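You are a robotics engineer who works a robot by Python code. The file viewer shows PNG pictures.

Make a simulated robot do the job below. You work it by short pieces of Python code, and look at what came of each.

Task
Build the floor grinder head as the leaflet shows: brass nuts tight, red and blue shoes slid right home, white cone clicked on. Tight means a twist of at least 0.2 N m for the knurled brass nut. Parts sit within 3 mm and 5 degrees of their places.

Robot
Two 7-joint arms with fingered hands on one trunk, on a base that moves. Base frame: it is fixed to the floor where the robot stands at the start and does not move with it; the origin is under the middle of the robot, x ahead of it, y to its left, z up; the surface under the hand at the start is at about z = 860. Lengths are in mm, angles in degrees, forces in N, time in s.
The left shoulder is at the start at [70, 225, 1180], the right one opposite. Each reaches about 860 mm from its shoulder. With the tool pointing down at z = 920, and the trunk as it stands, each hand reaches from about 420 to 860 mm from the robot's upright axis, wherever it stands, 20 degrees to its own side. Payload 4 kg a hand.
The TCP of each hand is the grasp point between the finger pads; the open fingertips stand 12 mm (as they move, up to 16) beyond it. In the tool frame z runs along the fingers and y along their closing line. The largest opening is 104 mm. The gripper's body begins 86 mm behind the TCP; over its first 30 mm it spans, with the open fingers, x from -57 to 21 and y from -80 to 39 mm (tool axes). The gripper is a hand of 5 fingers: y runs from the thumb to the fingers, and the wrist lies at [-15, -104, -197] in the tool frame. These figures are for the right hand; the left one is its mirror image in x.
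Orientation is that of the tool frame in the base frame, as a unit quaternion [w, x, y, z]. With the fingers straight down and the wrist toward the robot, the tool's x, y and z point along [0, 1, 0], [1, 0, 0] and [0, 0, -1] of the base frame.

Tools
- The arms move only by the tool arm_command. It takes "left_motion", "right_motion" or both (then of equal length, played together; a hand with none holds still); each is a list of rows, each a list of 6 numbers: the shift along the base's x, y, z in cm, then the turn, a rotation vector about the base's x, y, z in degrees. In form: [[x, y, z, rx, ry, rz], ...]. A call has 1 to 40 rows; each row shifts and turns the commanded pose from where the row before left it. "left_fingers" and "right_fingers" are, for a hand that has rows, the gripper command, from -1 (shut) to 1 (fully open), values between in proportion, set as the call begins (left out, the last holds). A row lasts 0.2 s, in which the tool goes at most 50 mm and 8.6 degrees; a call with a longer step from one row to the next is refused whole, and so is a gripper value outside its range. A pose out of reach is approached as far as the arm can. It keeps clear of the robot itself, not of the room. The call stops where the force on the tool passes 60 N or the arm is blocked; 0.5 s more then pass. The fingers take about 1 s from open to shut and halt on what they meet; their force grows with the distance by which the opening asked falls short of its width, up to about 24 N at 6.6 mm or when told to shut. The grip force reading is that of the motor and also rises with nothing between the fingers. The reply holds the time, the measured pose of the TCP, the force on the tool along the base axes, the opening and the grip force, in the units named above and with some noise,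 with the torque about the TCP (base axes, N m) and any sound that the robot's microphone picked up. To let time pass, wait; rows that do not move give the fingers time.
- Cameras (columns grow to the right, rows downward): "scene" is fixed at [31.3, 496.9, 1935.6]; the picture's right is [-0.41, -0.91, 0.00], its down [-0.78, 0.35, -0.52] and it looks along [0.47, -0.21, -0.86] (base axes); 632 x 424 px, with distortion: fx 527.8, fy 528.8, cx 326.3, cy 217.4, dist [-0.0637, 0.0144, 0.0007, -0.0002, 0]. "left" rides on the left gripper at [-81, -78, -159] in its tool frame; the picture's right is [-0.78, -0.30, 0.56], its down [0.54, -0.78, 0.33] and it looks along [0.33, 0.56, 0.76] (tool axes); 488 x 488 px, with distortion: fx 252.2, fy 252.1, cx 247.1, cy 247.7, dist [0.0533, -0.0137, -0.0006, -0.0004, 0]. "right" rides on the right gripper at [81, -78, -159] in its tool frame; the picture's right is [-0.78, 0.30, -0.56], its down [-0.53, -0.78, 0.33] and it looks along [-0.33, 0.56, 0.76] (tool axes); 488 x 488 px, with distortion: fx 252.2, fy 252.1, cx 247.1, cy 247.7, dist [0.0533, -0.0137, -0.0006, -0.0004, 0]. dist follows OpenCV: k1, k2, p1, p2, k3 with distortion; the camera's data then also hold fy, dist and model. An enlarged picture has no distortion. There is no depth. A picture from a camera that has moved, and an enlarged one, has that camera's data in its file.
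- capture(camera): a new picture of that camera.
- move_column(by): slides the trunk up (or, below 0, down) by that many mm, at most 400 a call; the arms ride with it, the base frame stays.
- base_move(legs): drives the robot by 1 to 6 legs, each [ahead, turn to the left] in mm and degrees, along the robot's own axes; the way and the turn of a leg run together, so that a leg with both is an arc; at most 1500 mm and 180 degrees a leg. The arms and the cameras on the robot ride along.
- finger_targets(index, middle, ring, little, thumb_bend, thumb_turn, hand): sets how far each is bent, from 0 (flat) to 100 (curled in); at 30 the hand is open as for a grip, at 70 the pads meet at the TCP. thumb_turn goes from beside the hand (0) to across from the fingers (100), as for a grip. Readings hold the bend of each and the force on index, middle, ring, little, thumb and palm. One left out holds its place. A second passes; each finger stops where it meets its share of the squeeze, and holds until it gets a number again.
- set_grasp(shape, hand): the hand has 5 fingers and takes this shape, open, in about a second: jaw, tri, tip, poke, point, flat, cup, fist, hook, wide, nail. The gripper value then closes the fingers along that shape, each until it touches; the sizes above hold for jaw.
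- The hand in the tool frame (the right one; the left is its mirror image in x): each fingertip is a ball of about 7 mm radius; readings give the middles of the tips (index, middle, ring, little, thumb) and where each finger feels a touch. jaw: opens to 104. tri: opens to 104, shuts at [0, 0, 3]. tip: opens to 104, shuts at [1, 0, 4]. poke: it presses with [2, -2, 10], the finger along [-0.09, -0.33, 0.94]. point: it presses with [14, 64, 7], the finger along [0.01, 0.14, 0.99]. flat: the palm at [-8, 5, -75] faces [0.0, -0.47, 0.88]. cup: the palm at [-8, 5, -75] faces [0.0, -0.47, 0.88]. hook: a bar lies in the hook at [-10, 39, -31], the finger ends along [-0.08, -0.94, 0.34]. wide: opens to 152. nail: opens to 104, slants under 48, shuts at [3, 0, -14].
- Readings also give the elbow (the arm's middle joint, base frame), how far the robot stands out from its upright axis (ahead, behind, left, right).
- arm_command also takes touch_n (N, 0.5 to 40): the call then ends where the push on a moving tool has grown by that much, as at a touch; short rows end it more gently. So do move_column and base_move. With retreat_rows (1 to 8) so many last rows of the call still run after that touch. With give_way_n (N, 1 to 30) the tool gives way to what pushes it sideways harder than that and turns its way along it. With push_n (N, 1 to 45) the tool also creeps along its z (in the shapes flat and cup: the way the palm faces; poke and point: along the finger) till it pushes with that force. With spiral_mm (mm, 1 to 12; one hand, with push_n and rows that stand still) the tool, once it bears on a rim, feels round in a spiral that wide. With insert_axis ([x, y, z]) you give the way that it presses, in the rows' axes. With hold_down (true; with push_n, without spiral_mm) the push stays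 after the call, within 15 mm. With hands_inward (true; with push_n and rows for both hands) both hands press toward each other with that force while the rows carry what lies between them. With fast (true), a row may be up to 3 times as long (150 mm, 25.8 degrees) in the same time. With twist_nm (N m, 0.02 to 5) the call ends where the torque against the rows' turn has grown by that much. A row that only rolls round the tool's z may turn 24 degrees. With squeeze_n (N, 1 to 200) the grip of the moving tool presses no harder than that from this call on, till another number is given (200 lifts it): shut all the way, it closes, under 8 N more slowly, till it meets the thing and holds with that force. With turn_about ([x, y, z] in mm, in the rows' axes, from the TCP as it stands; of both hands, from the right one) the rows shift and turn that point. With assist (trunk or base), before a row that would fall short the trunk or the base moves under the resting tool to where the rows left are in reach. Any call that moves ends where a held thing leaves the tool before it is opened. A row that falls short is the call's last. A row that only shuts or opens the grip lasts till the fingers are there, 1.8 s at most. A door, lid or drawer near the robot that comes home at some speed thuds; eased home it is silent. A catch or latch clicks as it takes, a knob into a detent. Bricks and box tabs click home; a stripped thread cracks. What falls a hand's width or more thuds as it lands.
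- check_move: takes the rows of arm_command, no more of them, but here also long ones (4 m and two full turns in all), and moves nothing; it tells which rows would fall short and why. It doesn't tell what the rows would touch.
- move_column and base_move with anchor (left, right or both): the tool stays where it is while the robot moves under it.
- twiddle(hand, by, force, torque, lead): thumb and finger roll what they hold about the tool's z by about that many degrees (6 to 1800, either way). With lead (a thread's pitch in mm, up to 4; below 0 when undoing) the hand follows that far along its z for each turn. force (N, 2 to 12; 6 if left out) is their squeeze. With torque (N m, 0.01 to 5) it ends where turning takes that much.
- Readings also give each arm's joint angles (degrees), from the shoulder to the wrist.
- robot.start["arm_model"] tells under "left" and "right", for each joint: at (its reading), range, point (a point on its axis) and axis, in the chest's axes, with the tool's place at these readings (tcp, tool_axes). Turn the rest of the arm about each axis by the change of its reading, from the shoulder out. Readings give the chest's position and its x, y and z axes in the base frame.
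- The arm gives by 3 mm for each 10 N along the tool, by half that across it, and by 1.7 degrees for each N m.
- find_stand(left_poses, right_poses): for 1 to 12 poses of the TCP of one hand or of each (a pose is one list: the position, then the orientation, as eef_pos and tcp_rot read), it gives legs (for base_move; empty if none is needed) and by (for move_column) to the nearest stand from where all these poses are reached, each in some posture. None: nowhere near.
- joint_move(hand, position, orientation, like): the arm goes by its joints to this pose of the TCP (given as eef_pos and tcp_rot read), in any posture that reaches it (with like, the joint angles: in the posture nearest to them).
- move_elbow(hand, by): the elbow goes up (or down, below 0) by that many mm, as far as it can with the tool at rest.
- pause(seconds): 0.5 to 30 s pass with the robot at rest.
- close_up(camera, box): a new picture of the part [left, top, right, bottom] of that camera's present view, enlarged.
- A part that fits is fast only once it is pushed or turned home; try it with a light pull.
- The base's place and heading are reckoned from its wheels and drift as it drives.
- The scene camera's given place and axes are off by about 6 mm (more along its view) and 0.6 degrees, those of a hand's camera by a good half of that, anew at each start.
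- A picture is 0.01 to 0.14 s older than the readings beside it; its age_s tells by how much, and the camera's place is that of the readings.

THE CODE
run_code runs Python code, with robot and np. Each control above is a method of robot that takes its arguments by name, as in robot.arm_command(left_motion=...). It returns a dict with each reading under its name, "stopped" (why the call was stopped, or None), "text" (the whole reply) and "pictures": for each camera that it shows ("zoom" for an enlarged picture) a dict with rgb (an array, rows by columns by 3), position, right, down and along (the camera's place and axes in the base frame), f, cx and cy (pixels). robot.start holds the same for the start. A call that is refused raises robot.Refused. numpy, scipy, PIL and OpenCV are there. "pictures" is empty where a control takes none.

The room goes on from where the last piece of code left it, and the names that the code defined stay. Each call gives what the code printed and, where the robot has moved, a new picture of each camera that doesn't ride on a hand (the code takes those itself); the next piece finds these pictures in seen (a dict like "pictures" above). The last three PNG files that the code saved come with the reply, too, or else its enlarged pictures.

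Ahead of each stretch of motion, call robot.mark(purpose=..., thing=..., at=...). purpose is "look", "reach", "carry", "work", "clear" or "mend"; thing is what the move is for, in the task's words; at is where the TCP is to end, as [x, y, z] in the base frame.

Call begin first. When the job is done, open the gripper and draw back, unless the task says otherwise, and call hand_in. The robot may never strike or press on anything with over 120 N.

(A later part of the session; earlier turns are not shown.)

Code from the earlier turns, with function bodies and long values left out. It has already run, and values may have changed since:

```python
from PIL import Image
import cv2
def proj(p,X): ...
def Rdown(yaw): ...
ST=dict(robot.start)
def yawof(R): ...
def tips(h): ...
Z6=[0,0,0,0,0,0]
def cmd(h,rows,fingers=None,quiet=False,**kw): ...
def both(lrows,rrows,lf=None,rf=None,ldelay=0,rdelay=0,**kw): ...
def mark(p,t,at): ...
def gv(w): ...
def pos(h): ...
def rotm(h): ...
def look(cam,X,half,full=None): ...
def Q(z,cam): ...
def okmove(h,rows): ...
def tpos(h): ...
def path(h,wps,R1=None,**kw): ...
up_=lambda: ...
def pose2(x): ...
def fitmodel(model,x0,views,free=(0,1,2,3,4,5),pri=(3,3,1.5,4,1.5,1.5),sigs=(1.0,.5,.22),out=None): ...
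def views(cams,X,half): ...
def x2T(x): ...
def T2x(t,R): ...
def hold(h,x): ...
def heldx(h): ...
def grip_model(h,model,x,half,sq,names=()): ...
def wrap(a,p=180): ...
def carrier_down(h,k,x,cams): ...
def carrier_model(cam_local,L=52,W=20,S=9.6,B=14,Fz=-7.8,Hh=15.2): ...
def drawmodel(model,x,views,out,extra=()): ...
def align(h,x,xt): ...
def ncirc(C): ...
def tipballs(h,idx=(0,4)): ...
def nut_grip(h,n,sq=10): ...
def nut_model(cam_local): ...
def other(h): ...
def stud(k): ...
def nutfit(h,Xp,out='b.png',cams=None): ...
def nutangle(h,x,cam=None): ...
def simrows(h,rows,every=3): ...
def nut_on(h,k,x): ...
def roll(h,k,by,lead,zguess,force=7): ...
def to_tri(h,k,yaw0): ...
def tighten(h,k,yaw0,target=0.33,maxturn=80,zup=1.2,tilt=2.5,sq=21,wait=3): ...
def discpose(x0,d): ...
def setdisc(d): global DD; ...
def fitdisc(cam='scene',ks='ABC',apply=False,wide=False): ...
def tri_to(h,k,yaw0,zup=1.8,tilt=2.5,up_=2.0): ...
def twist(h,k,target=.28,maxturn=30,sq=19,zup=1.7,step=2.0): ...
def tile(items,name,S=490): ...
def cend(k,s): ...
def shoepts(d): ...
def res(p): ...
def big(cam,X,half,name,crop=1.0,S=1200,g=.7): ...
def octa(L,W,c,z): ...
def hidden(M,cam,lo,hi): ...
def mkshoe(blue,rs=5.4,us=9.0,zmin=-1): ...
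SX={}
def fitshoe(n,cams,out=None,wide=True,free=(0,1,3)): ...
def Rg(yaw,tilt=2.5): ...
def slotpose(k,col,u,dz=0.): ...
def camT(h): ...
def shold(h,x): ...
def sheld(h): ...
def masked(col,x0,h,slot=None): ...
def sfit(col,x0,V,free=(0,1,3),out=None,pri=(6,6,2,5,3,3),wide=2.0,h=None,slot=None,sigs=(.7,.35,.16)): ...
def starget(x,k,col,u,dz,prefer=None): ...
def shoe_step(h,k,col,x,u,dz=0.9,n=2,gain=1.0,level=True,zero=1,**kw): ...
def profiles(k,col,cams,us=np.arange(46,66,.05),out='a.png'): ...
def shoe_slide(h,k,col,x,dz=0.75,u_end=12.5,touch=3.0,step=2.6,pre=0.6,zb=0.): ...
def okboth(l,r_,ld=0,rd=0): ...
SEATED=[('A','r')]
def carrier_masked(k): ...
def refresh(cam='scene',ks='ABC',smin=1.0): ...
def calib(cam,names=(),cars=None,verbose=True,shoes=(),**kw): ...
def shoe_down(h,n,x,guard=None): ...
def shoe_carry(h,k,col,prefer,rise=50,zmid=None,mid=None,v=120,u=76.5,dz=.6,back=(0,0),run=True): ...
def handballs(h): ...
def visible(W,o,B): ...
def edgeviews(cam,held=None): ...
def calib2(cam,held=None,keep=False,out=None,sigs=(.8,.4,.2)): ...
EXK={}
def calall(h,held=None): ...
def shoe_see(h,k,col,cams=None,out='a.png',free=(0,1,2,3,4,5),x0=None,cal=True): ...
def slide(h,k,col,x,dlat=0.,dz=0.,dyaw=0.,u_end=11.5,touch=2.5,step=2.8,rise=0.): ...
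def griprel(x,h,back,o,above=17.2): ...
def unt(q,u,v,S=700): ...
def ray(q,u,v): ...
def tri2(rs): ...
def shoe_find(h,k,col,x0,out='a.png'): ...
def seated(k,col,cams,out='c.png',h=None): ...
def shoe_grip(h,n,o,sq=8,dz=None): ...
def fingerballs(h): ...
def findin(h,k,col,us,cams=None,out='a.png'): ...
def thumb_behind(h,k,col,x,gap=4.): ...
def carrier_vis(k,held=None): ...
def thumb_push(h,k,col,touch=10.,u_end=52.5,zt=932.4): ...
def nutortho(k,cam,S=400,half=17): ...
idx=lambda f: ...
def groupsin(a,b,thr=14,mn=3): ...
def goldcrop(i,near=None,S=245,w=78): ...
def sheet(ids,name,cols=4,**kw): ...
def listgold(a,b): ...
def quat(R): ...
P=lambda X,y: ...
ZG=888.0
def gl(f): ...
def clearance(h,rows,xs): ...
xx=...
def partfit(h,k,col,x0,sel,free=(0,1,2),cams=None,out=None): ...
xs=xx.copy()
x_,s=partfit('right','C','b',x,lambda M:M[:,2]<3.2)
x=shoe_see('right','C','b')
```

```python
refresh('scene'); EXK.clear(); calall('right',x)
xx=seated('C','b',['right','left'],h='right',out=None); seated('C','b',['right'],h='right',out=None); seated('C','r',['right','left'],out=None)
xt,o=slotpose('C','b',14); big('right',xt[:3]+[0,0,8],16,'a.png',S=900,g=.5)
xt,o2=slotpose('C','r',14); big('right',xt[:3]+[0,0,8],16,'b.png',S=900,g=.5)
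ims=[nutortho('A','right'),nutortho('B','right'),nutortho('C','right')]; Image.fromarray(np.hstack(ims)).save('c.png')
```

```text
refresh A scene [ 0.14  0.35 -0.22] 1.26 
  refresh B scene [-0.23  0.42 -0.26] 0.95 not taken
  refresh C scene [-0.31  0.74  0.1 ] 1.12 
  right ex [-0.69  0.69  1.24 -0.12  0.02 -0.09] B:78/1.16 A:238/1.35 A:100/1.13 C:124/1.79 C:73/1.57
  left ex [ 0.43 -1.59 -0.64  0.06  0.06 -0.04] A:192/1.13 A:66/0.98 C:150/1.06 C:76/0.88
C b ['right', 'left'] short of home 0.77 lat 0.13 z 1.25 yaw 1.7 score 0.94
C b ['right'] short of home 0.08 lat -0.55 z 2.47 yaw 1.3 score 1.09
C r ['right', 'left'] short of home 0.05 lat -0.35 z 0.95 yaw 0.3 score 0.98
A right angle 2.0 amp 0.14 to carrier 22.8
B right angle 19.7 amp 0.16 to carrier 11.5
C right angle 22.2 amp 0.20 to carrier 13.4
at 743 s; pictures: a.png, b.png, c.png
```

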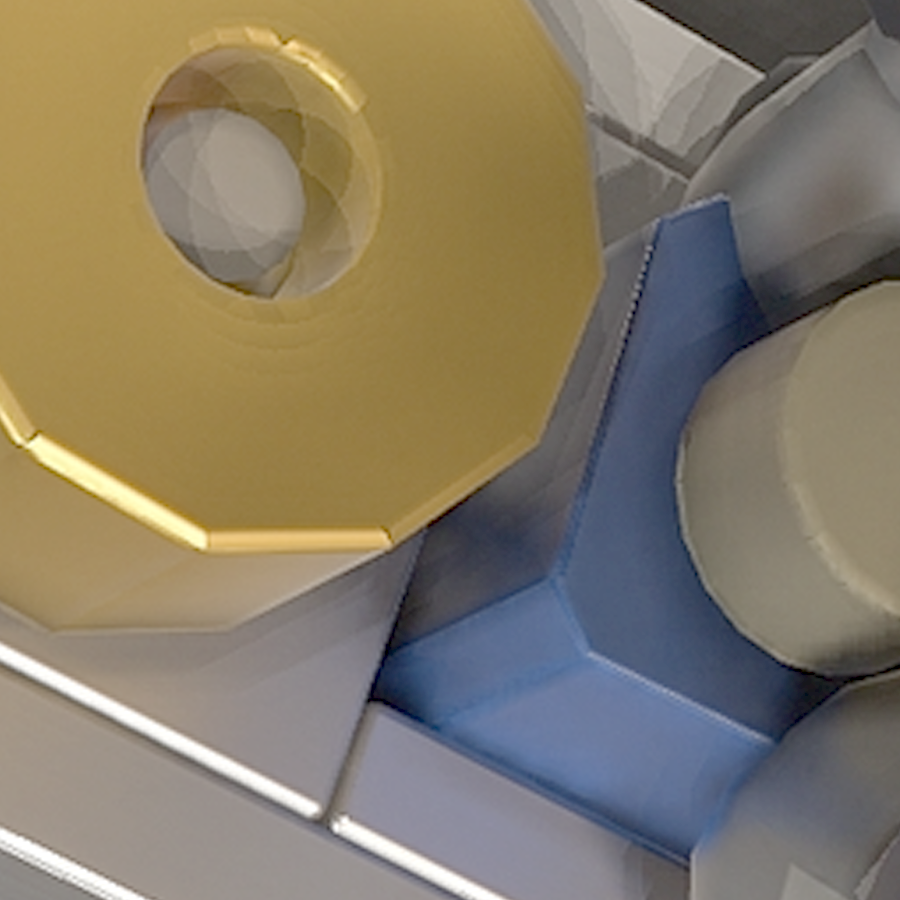

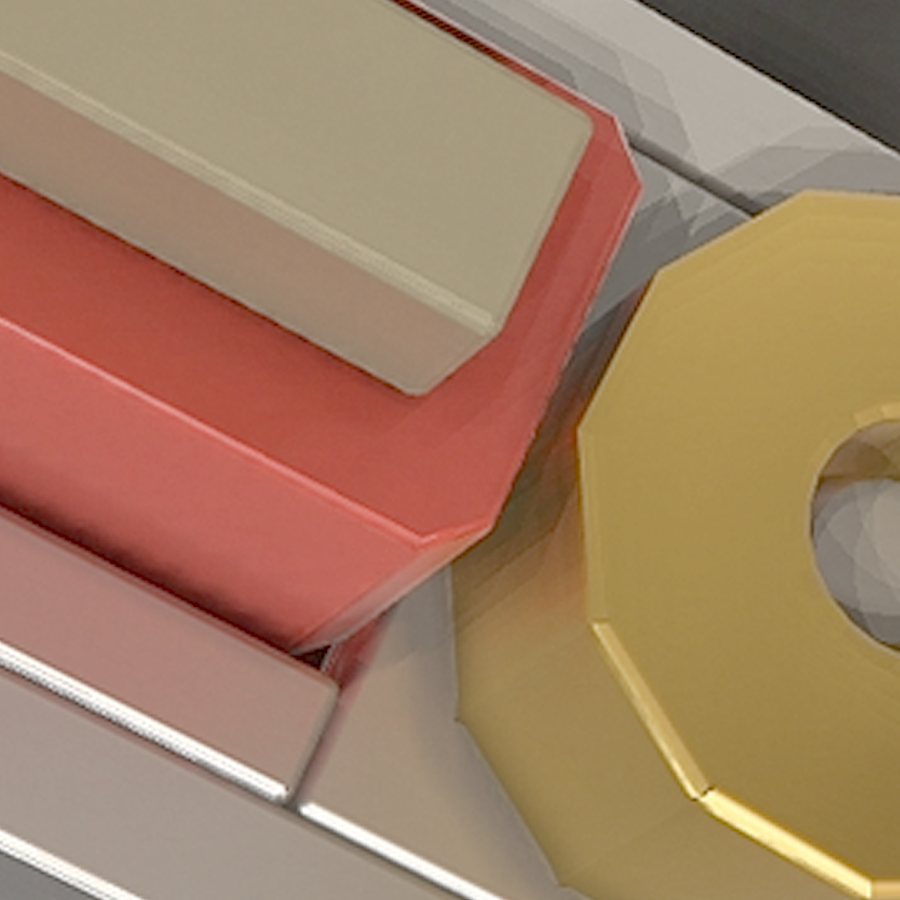

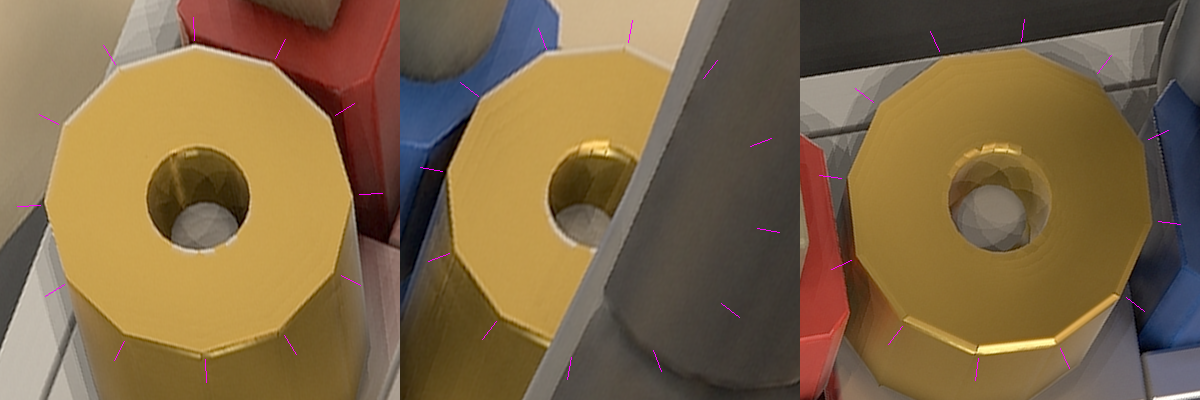

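```python
h='right'; p=tpos(h); mark('clear','blue shoe',p+[0,0,30])
r=cmd(h,[Z6]*2+[[0,0,.05,0,0,0]]*2,gv(30)); SEATED.append(('C','b'))
refresh('scene',smin=.85); EXK.clear(); calall('right')
xx=seated('C','b',['right','left'],h='right',out='a.png')
pr=tpos('right'); HR=np.array([700,-155,992.])
rrows=path('right',[pr+[0,0,30],pr+[30,-30,52],HR],Rg(85),v=100,rfrac=(.2,.95))
pl=tpos('left'); HL=np.array([*SX['b1'][:2],ZG+30])
lrows=path('left',[(pl+HL)/2+[0,10,25],HL+[4,0,20],HL],Rg(-167.4),v=100,rfrac=(0,.8))
print(len(lrows),len(rrows)); okboth(lrows,rrows); simrows('left',lrows); simrows('right',rrows)
```

```text
t 744.5 stopped None
  right [583.5 -62.1 937.4] yaw 7.1 z [0.045 0.025] F [0.0, 0.3, -0.4] T [-0.02, -0.04, -0.01] w 31.3 ff [0.1, 0.0, 0.1, 0.1, 0.0, 0.0] q [ 71  44 -82 134  37 -91  84]
  refresh A scene [ 0.2   0.16 -0.04] 1.25 
  refresh B scene [-0.08  0.55 -0.35] 0.93 
  refresh C scene [0.06 0.14 0.18] 1.23 
  right ex [ 0.25 -0.03 -1.25  0.15  0.01  0.04] B:28/1.06 B:68/1.21 A:238/1.35 A:100/1.15 C:124/1.78 C:71/1.51
  left ex [ 0.41 -1.54 -0.51  0.08  0.07 -0.04] A:192/1.13 A:66/1.01 C:150/1.06 C:69/0.81
C b ['right', 'left'] short of home 0.30 lat 0.52 z 0.95 yaw -0.0 score 0.96
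12 16
2 [ 76  31 -69  80 115 -95 -78] elbow [ 448.  414. 1123.]
5 [  74   37  -69   89  117 -106  -92] elbow [ 428.  440. 1117.]
8 [  70   43  -72  102  115 -112 -106] elbow [ 399.  468. 1105.]
11 [  67   45  -73  104  112 -110 -108] elbow [ 389.  473. 1093.]
2 [ 73  43 -80 134  41 -93  83] elbow [ 476. -403. 1114.]
5 [ 76  51 -77 133  50 -79  65] elbow [ 452. -437. 1134.]
8 [ 77  60 -75 122  72 -59  23] elbow [ 418. -470. 1149.]
11 [ 78  58 -74 104  99 -60 -22] elbow [ 425. -465. 1149.]
14 [ 78  52 -72  89 111 -71 -49] elbow [ 448. -443. 1144.]
15 [ 78  52 -72  86 111 -72 -50] elbow [ 450. -441. 1144.]
at 745 s; pictures: scene, a.png
```

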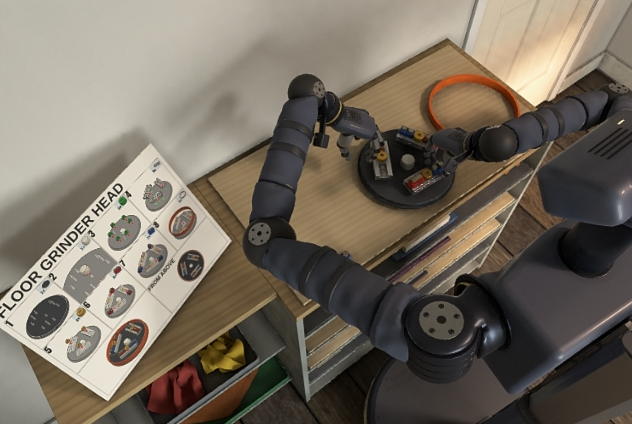

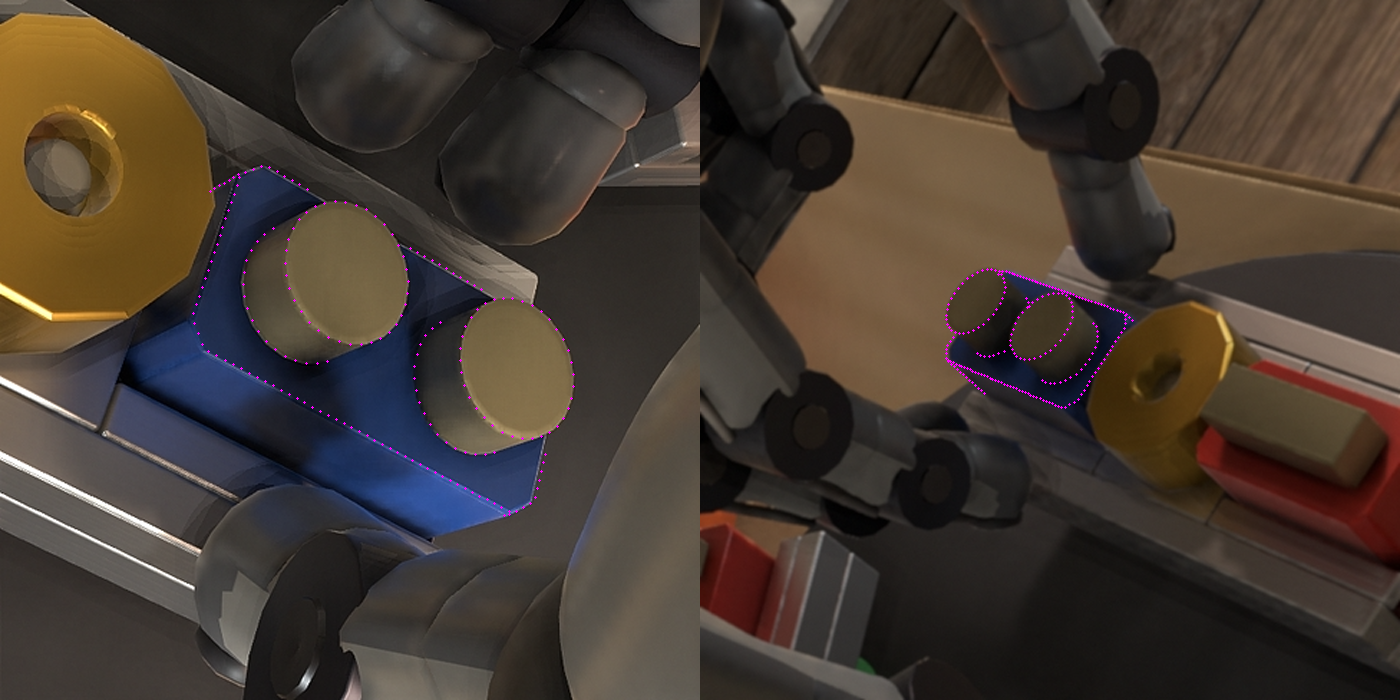

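```python
lrows=path('left',[(pl+HL)/2+[0,10,12],HL+[8,-2,16],HL],Rg(-167.4),v=90,rfrac=(0,.85)); okboth(lrows,rrows)
mark('reach','blue shoe',HL-[0,0,30])
r=both(lrows,rrows)
refresh('scene'); EXK.clear(); calall('left')
x,s=sfit('b',SX['b1'],views(['left'],SX['b1'][:3]+[0,0,12],26),out='a.png',wide=2.0,h='left'); print(x.round(2),s)
x2,s=sfit('b',x,views(['left','right'],SX['b1'][:3]+[0,0,12],26),free=(0,1,2,3),out='b.png',wide=0,h='left'); print(x2.round(2),s)
```

```text
t 748.2 stopped None
  left [484.  234.2 918. ] yaw -167.3 z [-0.045 -0.007] F [-0.6, 0.0, -0.3] T [-0.01, 0.0, -0.01] w 31.8 ff [0.0, 0.0, 0.1, 0.0, 0.1, 0.0] q [  76   46  -85  104  116 -104 -111]
  right [ 699.9 -154.5  992.9] yaw 85.1 z [0.004 0.048] F [-1.0, 0.1, -0.5] T [0.02, -0.01, 0.01] w 31.3 ff [0.0, 0.1, 0.0, 0.0, 0.0, 0.1] q [ 77  52 -70  86 111 -72 -50]
  refresh A scene [-0.02  0.04  0.03] 1.4 
  refresh B scene [0.04 0.03 0.04] 1.19 
  refresh C scene [ 0.01 -0.   -0.07] 1.42 
left no carriers in view
  right ex [-1.4   0.09  1.66 -0.31  0.05 -0.1 ] B:150/1.37 B:82/1.14 A:181/1.28 A:92/1.29 C:86/1.34 C:116/1.54
[485.46 233.55 869.5  103.13   0.     0.  ] 0.7004494175689607
[484.37 233.15 869.09 103.47   0.     0.  ] 0.7542564484080321
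at 748 s; pictures: scene, a.png, b.png
```

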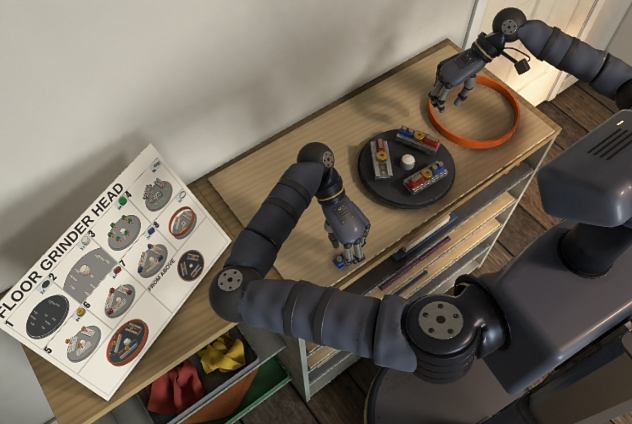

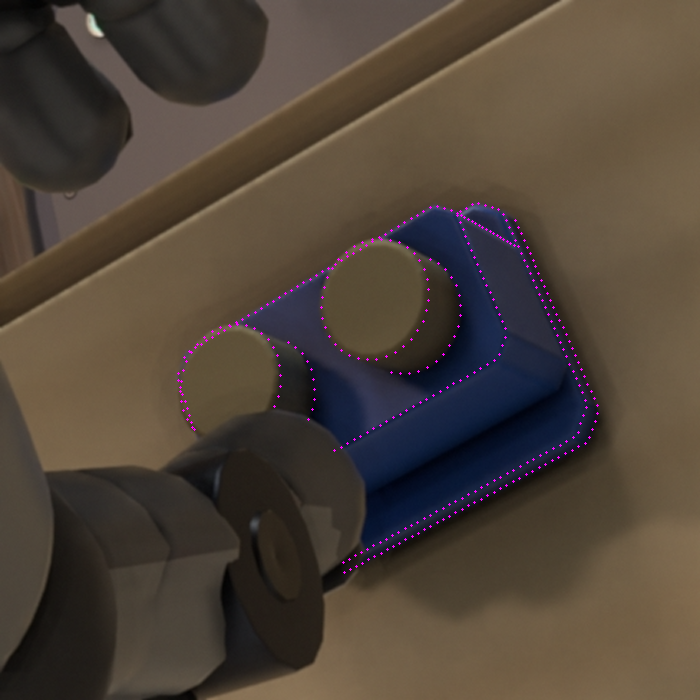

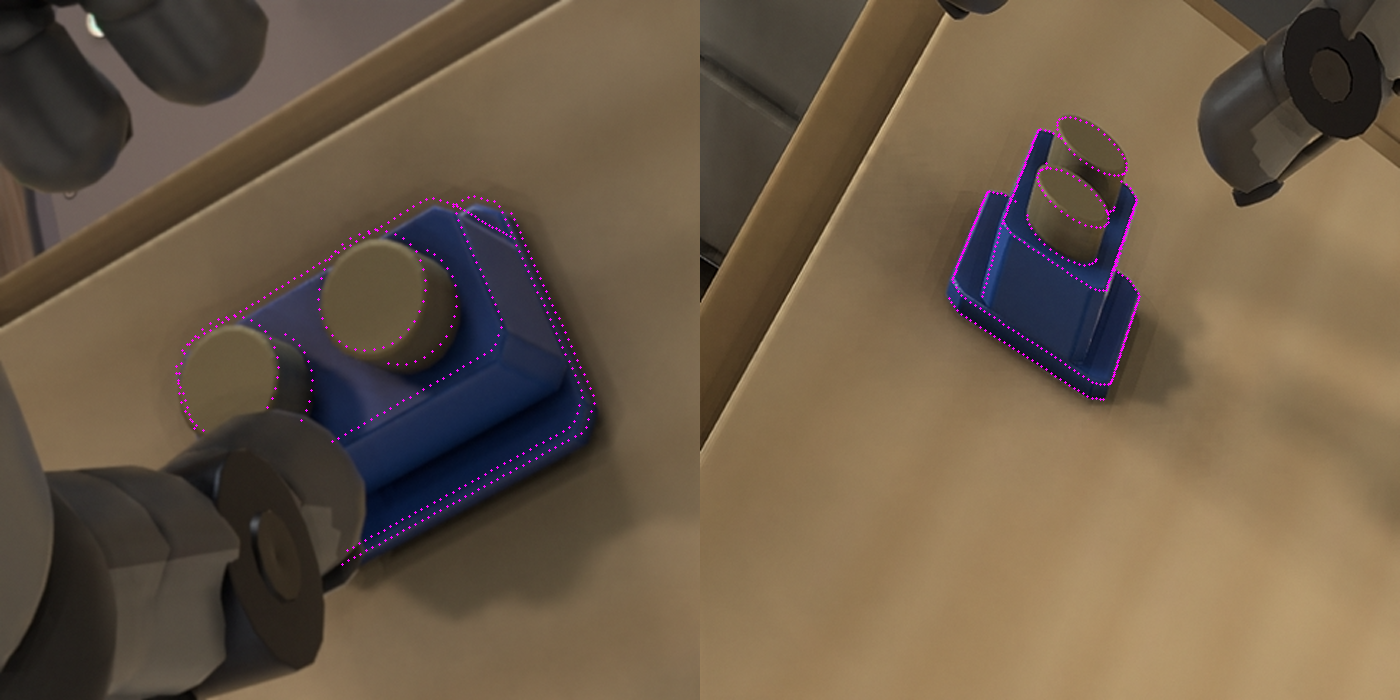

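```python
ZG=887.8
x,o=shoe_down('left','b1',x)
big('right',x[:3]+[0,0,14],28,'b.png',S=900)
print(sfit('b',x,views(['left'],x[:3]+[0,0,12],26),free=(0,1,2,3),wide=0,h='left',pri=(6,6,5,5,3,3),sigs=(.3,.16)))
```

```text
t 749.5 stopped None
  left [485.8 233.2 884.8] yaw -167.3 z [-0.039 -0.01 ] F [-0.2, 0.4, -0.1] T [0.04, -0.02, -0.02] w 31.8 ff [0.1, 0.0, 0.0, 0.0, 0.0, 0.1] q [  73   45  -86  102  112 -102 -113]
left calib  ex [0. 0. 0. 0. 0. 0.] max res 0.00
[486.38 234.21 869.5  102.78   0.     0.  ] score 0.71 shoe from TCP [-0.9 -0.8 15.3] dyaw 0.1
(array([485.80388206, 233.42598857, 868.07433927, 103.07054219,   0.        ,   0.        ]), np.float64(0.7518355648224749))
at 750 s; pictures: scene, a.png, b.png
```

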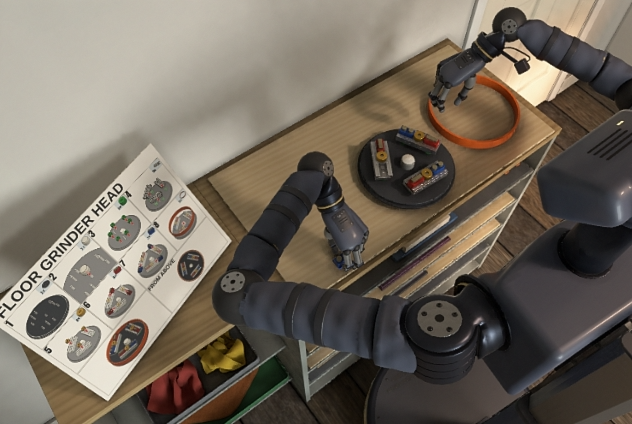

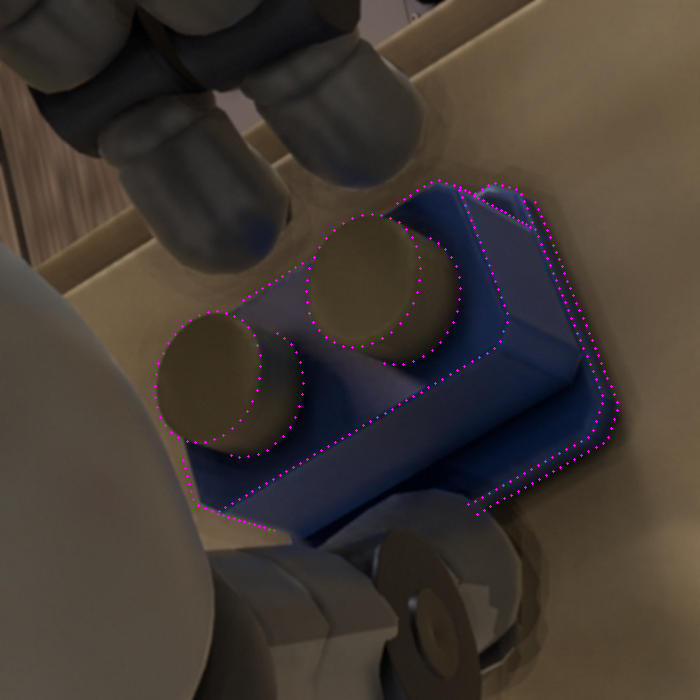

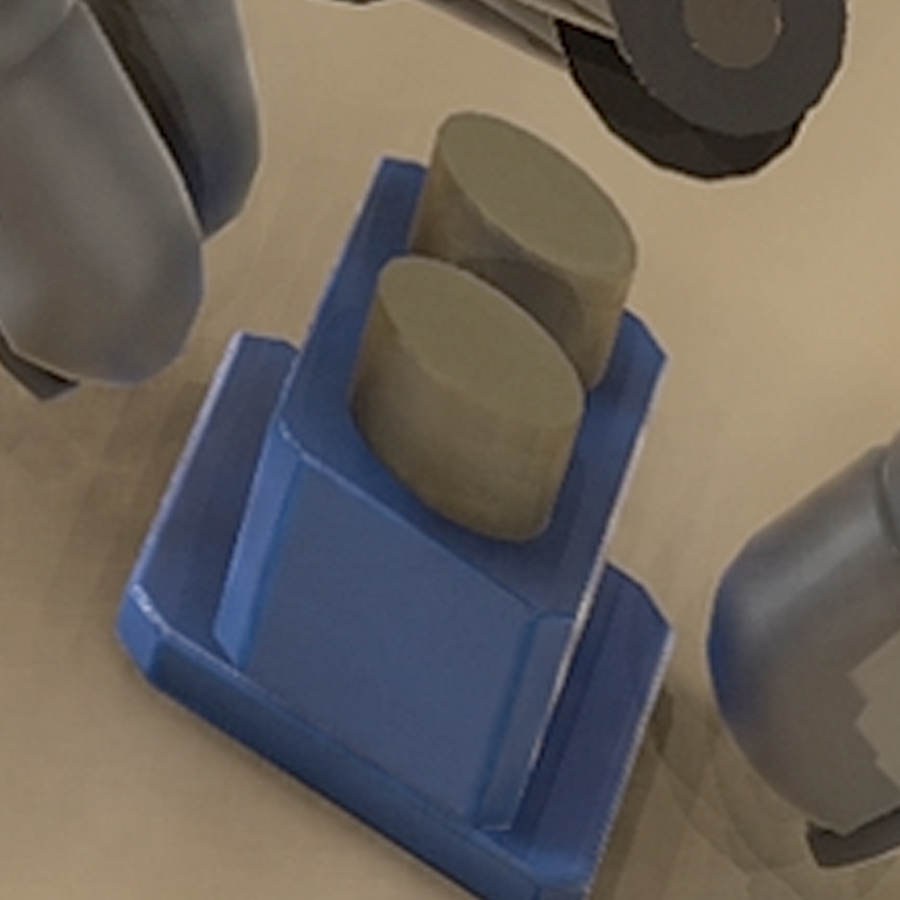

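```python
for i in range(3):
    xx,s=sfit('b',x,views(['left'],x[:3]+[0,0,12],26),free=(0,1,2,3),wide=0,h='left',pri=(6,6,8,5,3,3),sigs=(.3,.16)); print(xx.round(2),round(s,2),'above foot %.2f'%(tpos('left')[2]-xx[2]))
calall('right')
xr,s=sfit('b',x,views(['right'],x[:3]+[0,0,12],26),free=(0,1,3),wide=1.5,h=None,sigs=(.5,.3,.16)); print('right only',xr.round(2),s)
T=tips('left')-pos('left')+tpos('left'); print(T.round(1))
q=Q(look('right',x[:3]+[0,0,14],40),'right'); im=np.ascontiguousarray(q['rgb']); im=cv2.resize(im,None,fx=2.5,fy=2.5,interpolation=cv2.INTER_CUBIC)
for i in (0,1,4):
    for dz,c in ((0,(255,0,255)),(2,(0,255,0))):
        C=T[i]+(xr[:3]-x[:3])+[0,0,dz]; u,v=proj(q,C)[0]; rad=7.3*q['f']/((C-q['position'])@q['along'])
        cv2.circle(im,(int((u+.5)*2.5),int((v+.5)*2.5)),int(rad*2.5),c,1)
Image.fromarray(im).save('a.png')
```

```text
[485.82 233.45 868.12 103.07   0.     0.  ] 0.75 above foot 16.68
[485.8  233.42 868.07 103.08   0.     0.  ] 0.74 above foot 16.73
[485.81 233.43 868.09 103.07   0.     0.  ] 0.75 above foot 16.71
  right ex [-2.6   0.24  1.48 -0.33  0.02 -0.02] B:150/1.40 B:82/1.14 A:181/1.27 A:92/1.28 C:86/1.29 C:116/1.48
left no carriers in view
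right only [484.12 233.04 869.5  103.     0.     0.  ] 0.9999533629227806
[[462.5 237.9 882.4]
 [465.9 220.6 881.9]
 [500.  210.9 940.4]
 [503.4 200.6 945.7]
 [508.2 237.9 881.3]]
at 750 s; pictures: a.png
```

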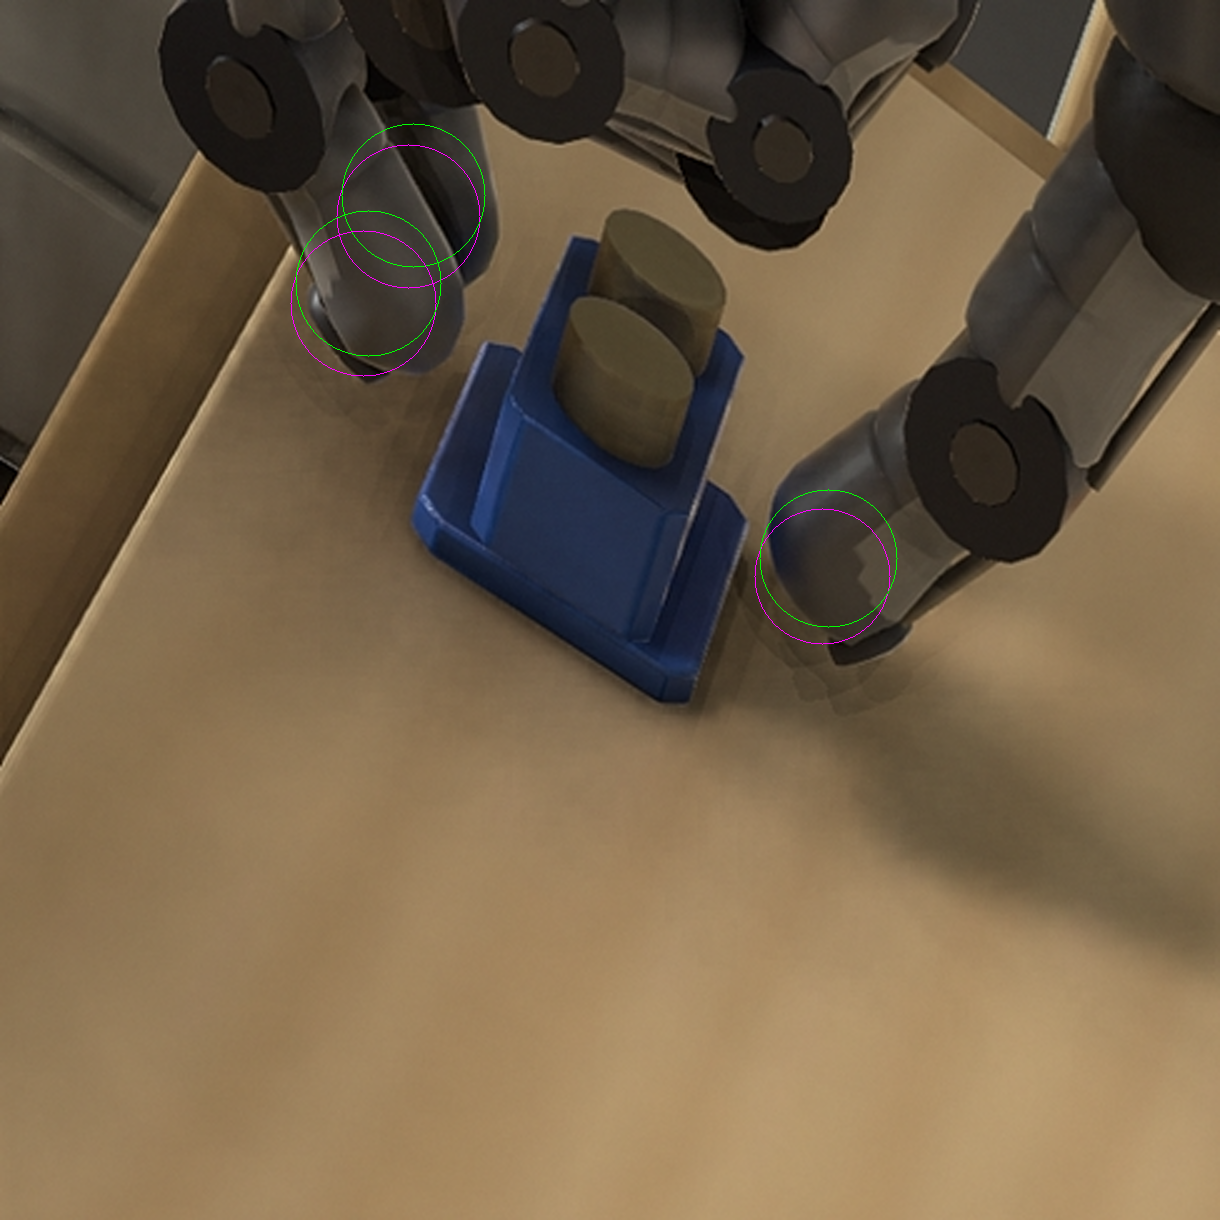

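```python
h='left'; mark('reach','blue shoe',tpos(h)+[0,0,.5])
r=cmd(h,[[0,0,.05,0,0,0]]+[Z6]*3,-1,squeeze_n=9)
if ST[h+'_finger forces'][4]<5: r=cmd(h,[Z6]*3)
x1=xx.copy(); x1[2]=tpos(h)[2]-17.2
x,s=sfit('b',x1,views([h],x1[:3]+[0,0,12],26),free=(0,1,3),wide=1.2,h=h,out='b.png')
print(x.round(2),round(s,2),(Rdown(yawof(rotm(h))).T@(x[:3]-tpos(h))).round(1),'dyaw %.1f'%((x[3]-yawof(rotm(h)))%180-90))
xf,s=sfit('b',x,views([h],x1[:3]+[0,0,12],26),free=(0,1,2,3),wide=0,h=h,pri=(6,6,8,5,3,3),sigs=(.3,.16)); print('scale fit: above foot %.2f'%(tpos(h)[2]-xf[2]))
shold(h,x)
rows=shoe_carry('left','A','b',57,rise=45,mid=(535,150),zmid=958,v=100,dz=1.8,run=False); okmove('left',rows); clearance('left',rows,sheld('left')); simrows('left',rows)
```

```text
t 751.4 stopped None
  left [486.  233.2 885.1] yaw -167.3 z [-0.038 -0.01 ] F [0.7, 0.7, 0.6] T [0.02, 0.02, 0.0] w 14.1 ff [4.0, 3.6, 0.1, 0.0, 7.8, 0.1] q [  73   45  -86  102  112 -102 -113]
  | left_mean force: [-0.07, 0.16, 0.1]
  | left_touch: [[-7.8, 7.5, 4.0], [8.6, 7.2, 4.0], -, -, [-0.5, -11.4, 3.0]]
  | right_mean force: [-0.22, -0.12, 0.12]
[488.14 233.45 867.9  103.24   0.     0.  ] 0.76 [ 0.2 -2.1 17.2] dyaw 0.5
scale fit: above foot 15.56
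13 rows, turn [ 0.   0.  55.9]
187Acar 185Acar 186Acar 180Acar 158Acar 127Acar 98Acar 71Acar 48Acar 31Acar 19Acar 12Acar 6Acar
2 [  76   48  -83  104  118 -102 -106] elbow [ 386.  486. 1129.]
5 [ 79  44 -80 101 121 -90 -86] elbow [ 404.  471. 1135.]
8 [ 79  36 -81  98 116 -74 -63] elbow [ 433.  438. 1134.]
11 [ 79  31 -83  92 114 -71 -61] elbow [ 451.  412. 1126.]
12 [ 79  30 -83  90 114 -71 -62] elbow [ 453.  407. 1125.]
at 751 s; pictures: scene, b.png
```

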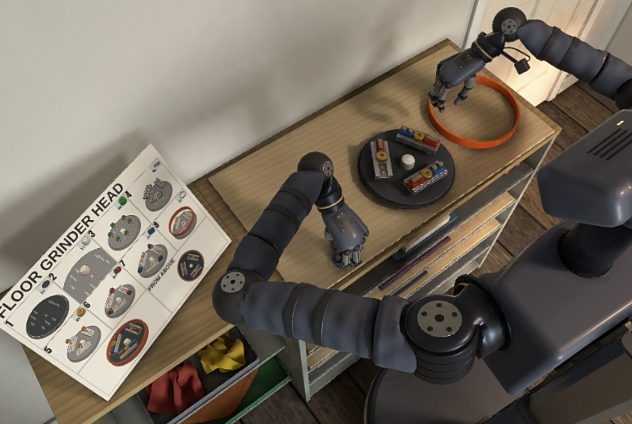

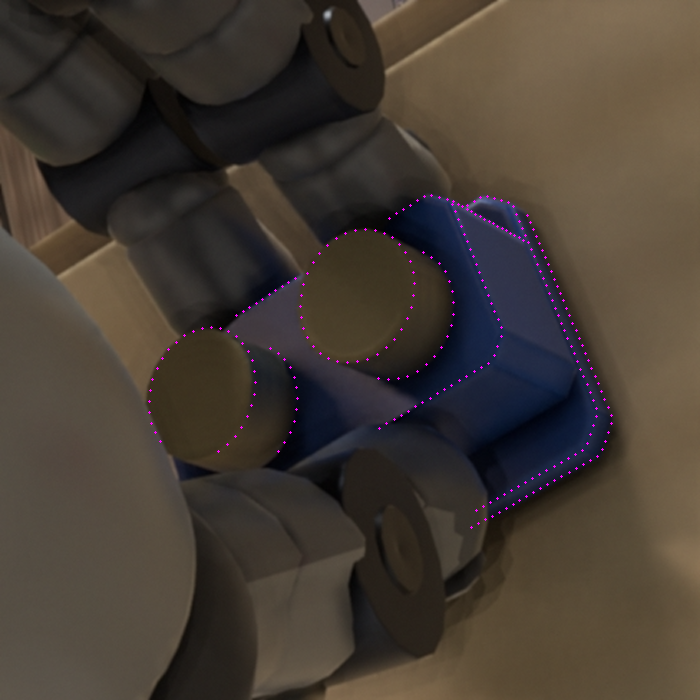

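```python
r=shoe_carry('left','A','b',57,rise=45,mid=(535,150),zmid=958,v=100,dz=1.8)
refresh('scene')
x=shoe_see('left','A','b'); print(x.round(2),tpos('left'))
x_,s=partfit('left','A','b',x,lambda M:M[:,2]<3.2); print('foot',(x_-x).round(2))
```

```text
13 rows, turn [ 0.   0.  55.9]
t 754.6 stopped None
  left [593.8  66.2 936.8] yaw -111.2 z [-0.016 -0.038] F [-0.5, 0.1, -1.0] T [0.0, -0.01, 0.02] w 14.0 ff [4.0, 3.6, 0.1, 0.0, 7.5, 0.0] q [ 79  30 -83  91 115 -71 -62]
  | left_mean force: [0.01, 0.24, -1.34]
  | left_touch: [[-8.7, 6.7, 4.3], [9.2, 6.9, 4.5], -, -, [1.0, -10.8, 2.9]]
  | right_mean force: [-0.23, -0.22, -0.05]
  refresh A scene [0.27 1.07 1.65] 0.53 not taken
  refresh B scene [0.01 0.   0.02] 1.16 
  refresh C scene [ 0.   -0.02  0.01] 1.38 
  left ex [-0.75  0.6   0.34  0.01  0.06 -0.08] A:26/0.45 C:59/1.15 C:43/1.05
  right ex [-2.06 -0.03  1.46 -0.34  0.11  0.01] B:150/1.38 B:83/1.18 A:181/1.22 A:92/1.26 C:86/1.15 C:116/1.47
score 0.93 moved in hand [ 0.2  0.1 -0.1  0.8 -0.7 -0.3] | nose u,lat,z [60.16 -1.12  2.17] tail [96.15 -0.52  2.75] yaw err 1.0 roll -0.2 TCP above foot 17.3
[593.85  68.78 919.8  160.07  -0.92  -0.22] [592.74891323  66.76179324 937.07870269]
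foot [-0.04  0.25 -0.23  0.    0.    0.  ]
at 755 s; pictures: scene, a.png
```

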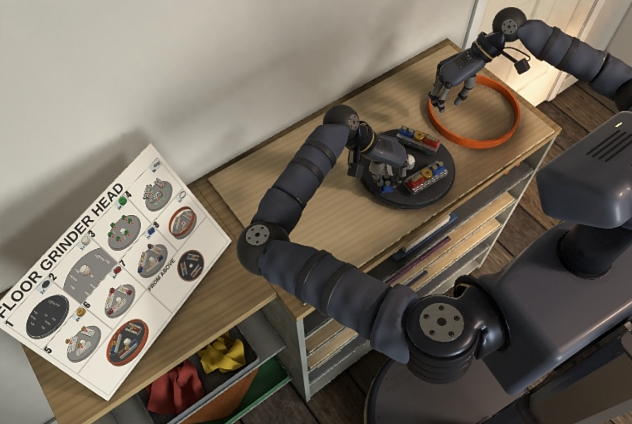

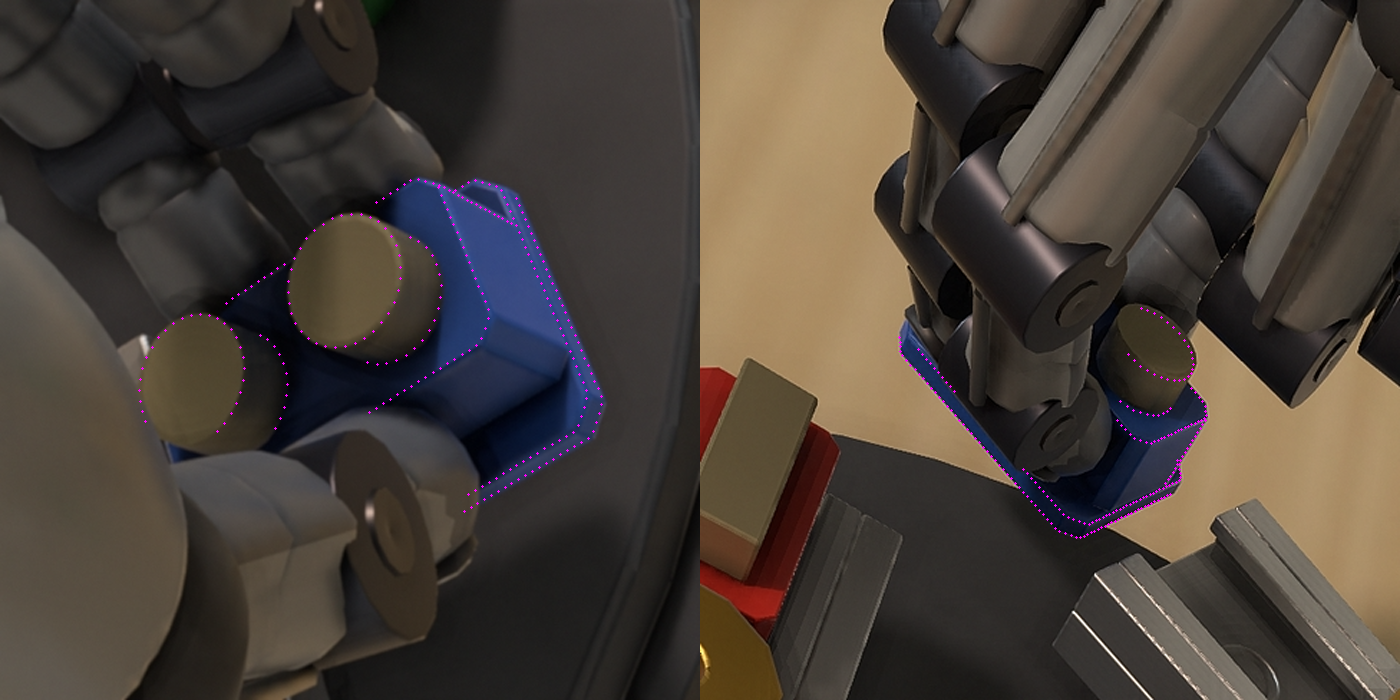

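```python
xs=x.copy()
Image.fromarray(robot.capture(camera='left')['pictures']['left']['rgb']).resize((976,976)).save('a.png')
calib2('left',xs,keep=True,out='b.png',sigs=(.5,.2))
big('scene',xs[:3]+[10,-5,8],45,'c.png',S=900)
```

```text
  left ex [-0.34 -1.24  0.84 -0.13  0.02 -0.08] C:58/1.43 C:43/1.23
at 755 s; pictures: a.png, b.png, c.png
```

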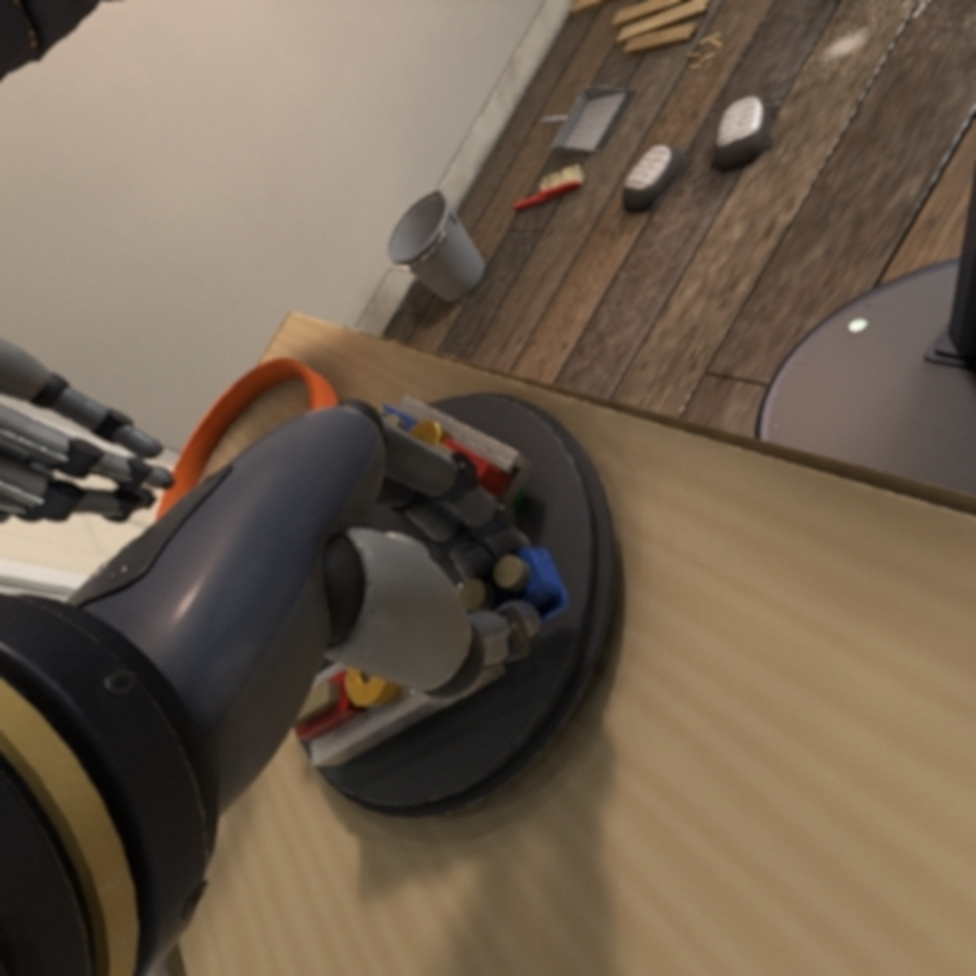

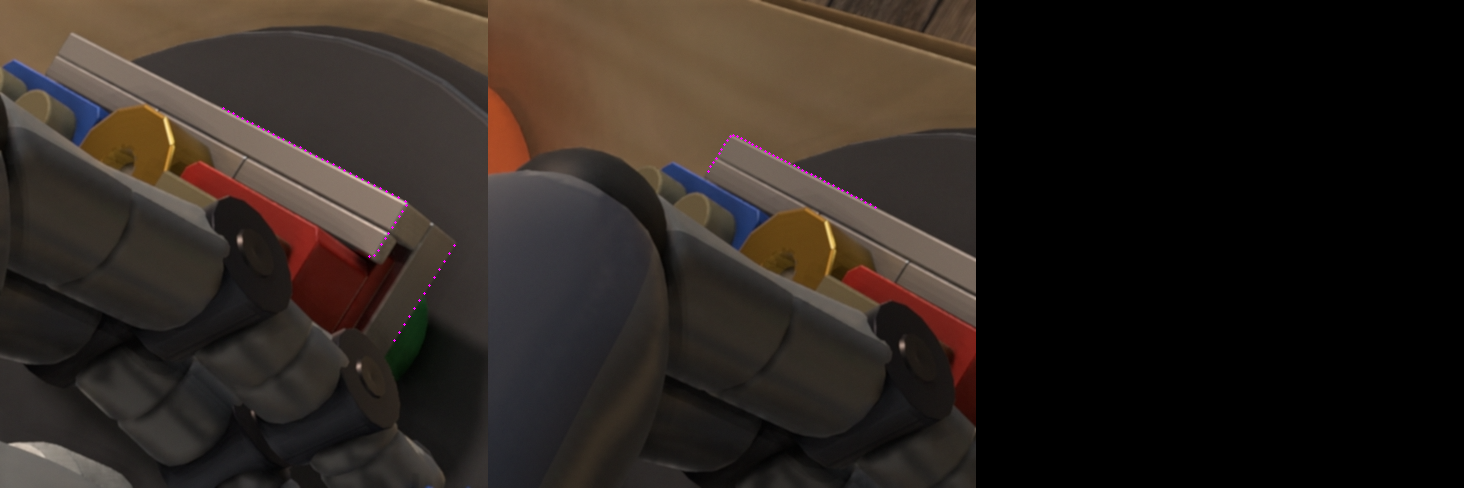

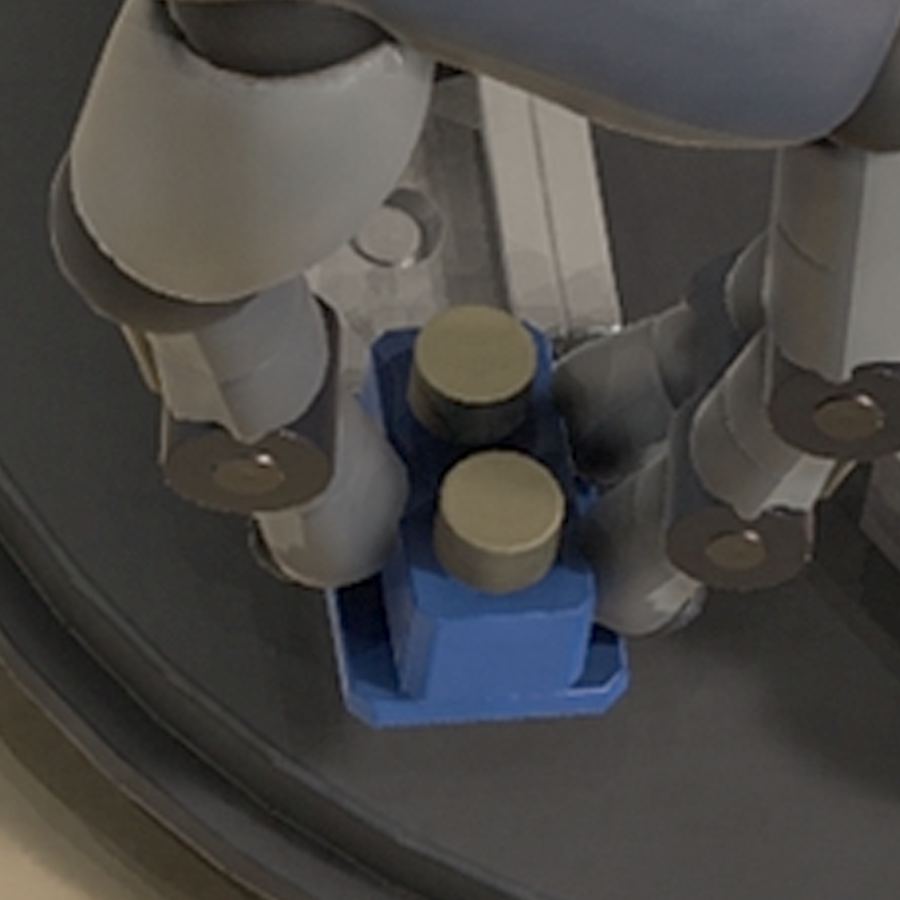

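```python
x1=shoe_see('left','A','b',cams=['scene','right'],x0=xs,cal=False,out='a.png')
x2=shoe_see('left','A','b',cams=['left','right'],x0=xs,cal=False,out=None)
x3=shoe_see('left','A','b',cams=['scene','left','right'],x0=xs,cal=False,out=None)
x_,s=partfit('left','A','b',x1,lambda M:M[:,2]<3.2,cams=['scene','right']); print('foot',(x_-x1).round(2))
seated('C','r',['scene','right'],out=None); seated('C','b',['scene','right'],out=None); seated('B','b',['scene','right'],out=None); seated('B','r',['scene','right'],out=None);
```

```text
score 1.03 moved in hand [-0.  -2.2  1.7  0.2 -0.3  0.7] | nose u,lat,z [59.39  0.92  3.76] tail [95.37  1.63  4.5 ] yaw err 1.1 roll 0.5 TCP above foot 16.4
score 0.97 moved in hand [ 0.1 -1.8  1.5 -0.2 -0.   0.1] | nose u,lat,z [59.41  0.54  3.62] tail [95.41  1.02  4.2 ] yaw err 0.8 roll -0.2 TCP above foot 16.6
score 0.95 moved in hand [ 0.1 -1.8  1.5 -0.2 -0.3 -0. ] | nose u,lat,z [59.45  0.56  3.58] tail [95.43  1.07  4.37] yaw err 0.8 roll -0.2 TCP above foot 16.6
foot [-0.    0.34 -0.3   0.    0.    0.  ]
C r ['scene', 'right'] short of home 0.15 lat 0.06 z 1.15 yaw -0.3 score 1.08
C b ['scene', 'right'] short of home 0.17 lat 0.34 z 1.19 yaw -0.0 score 1.09
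B b ['scene', 'right'] short of home 0.22 lat -0.02 z 1.26 yaw -0.4 score 0.94
B r ['scene', 'right'] short of home 0.14 lat 0.24 z 1.08 yaw 0.1 score 0.94
at 755 s; pictures: a.png
```

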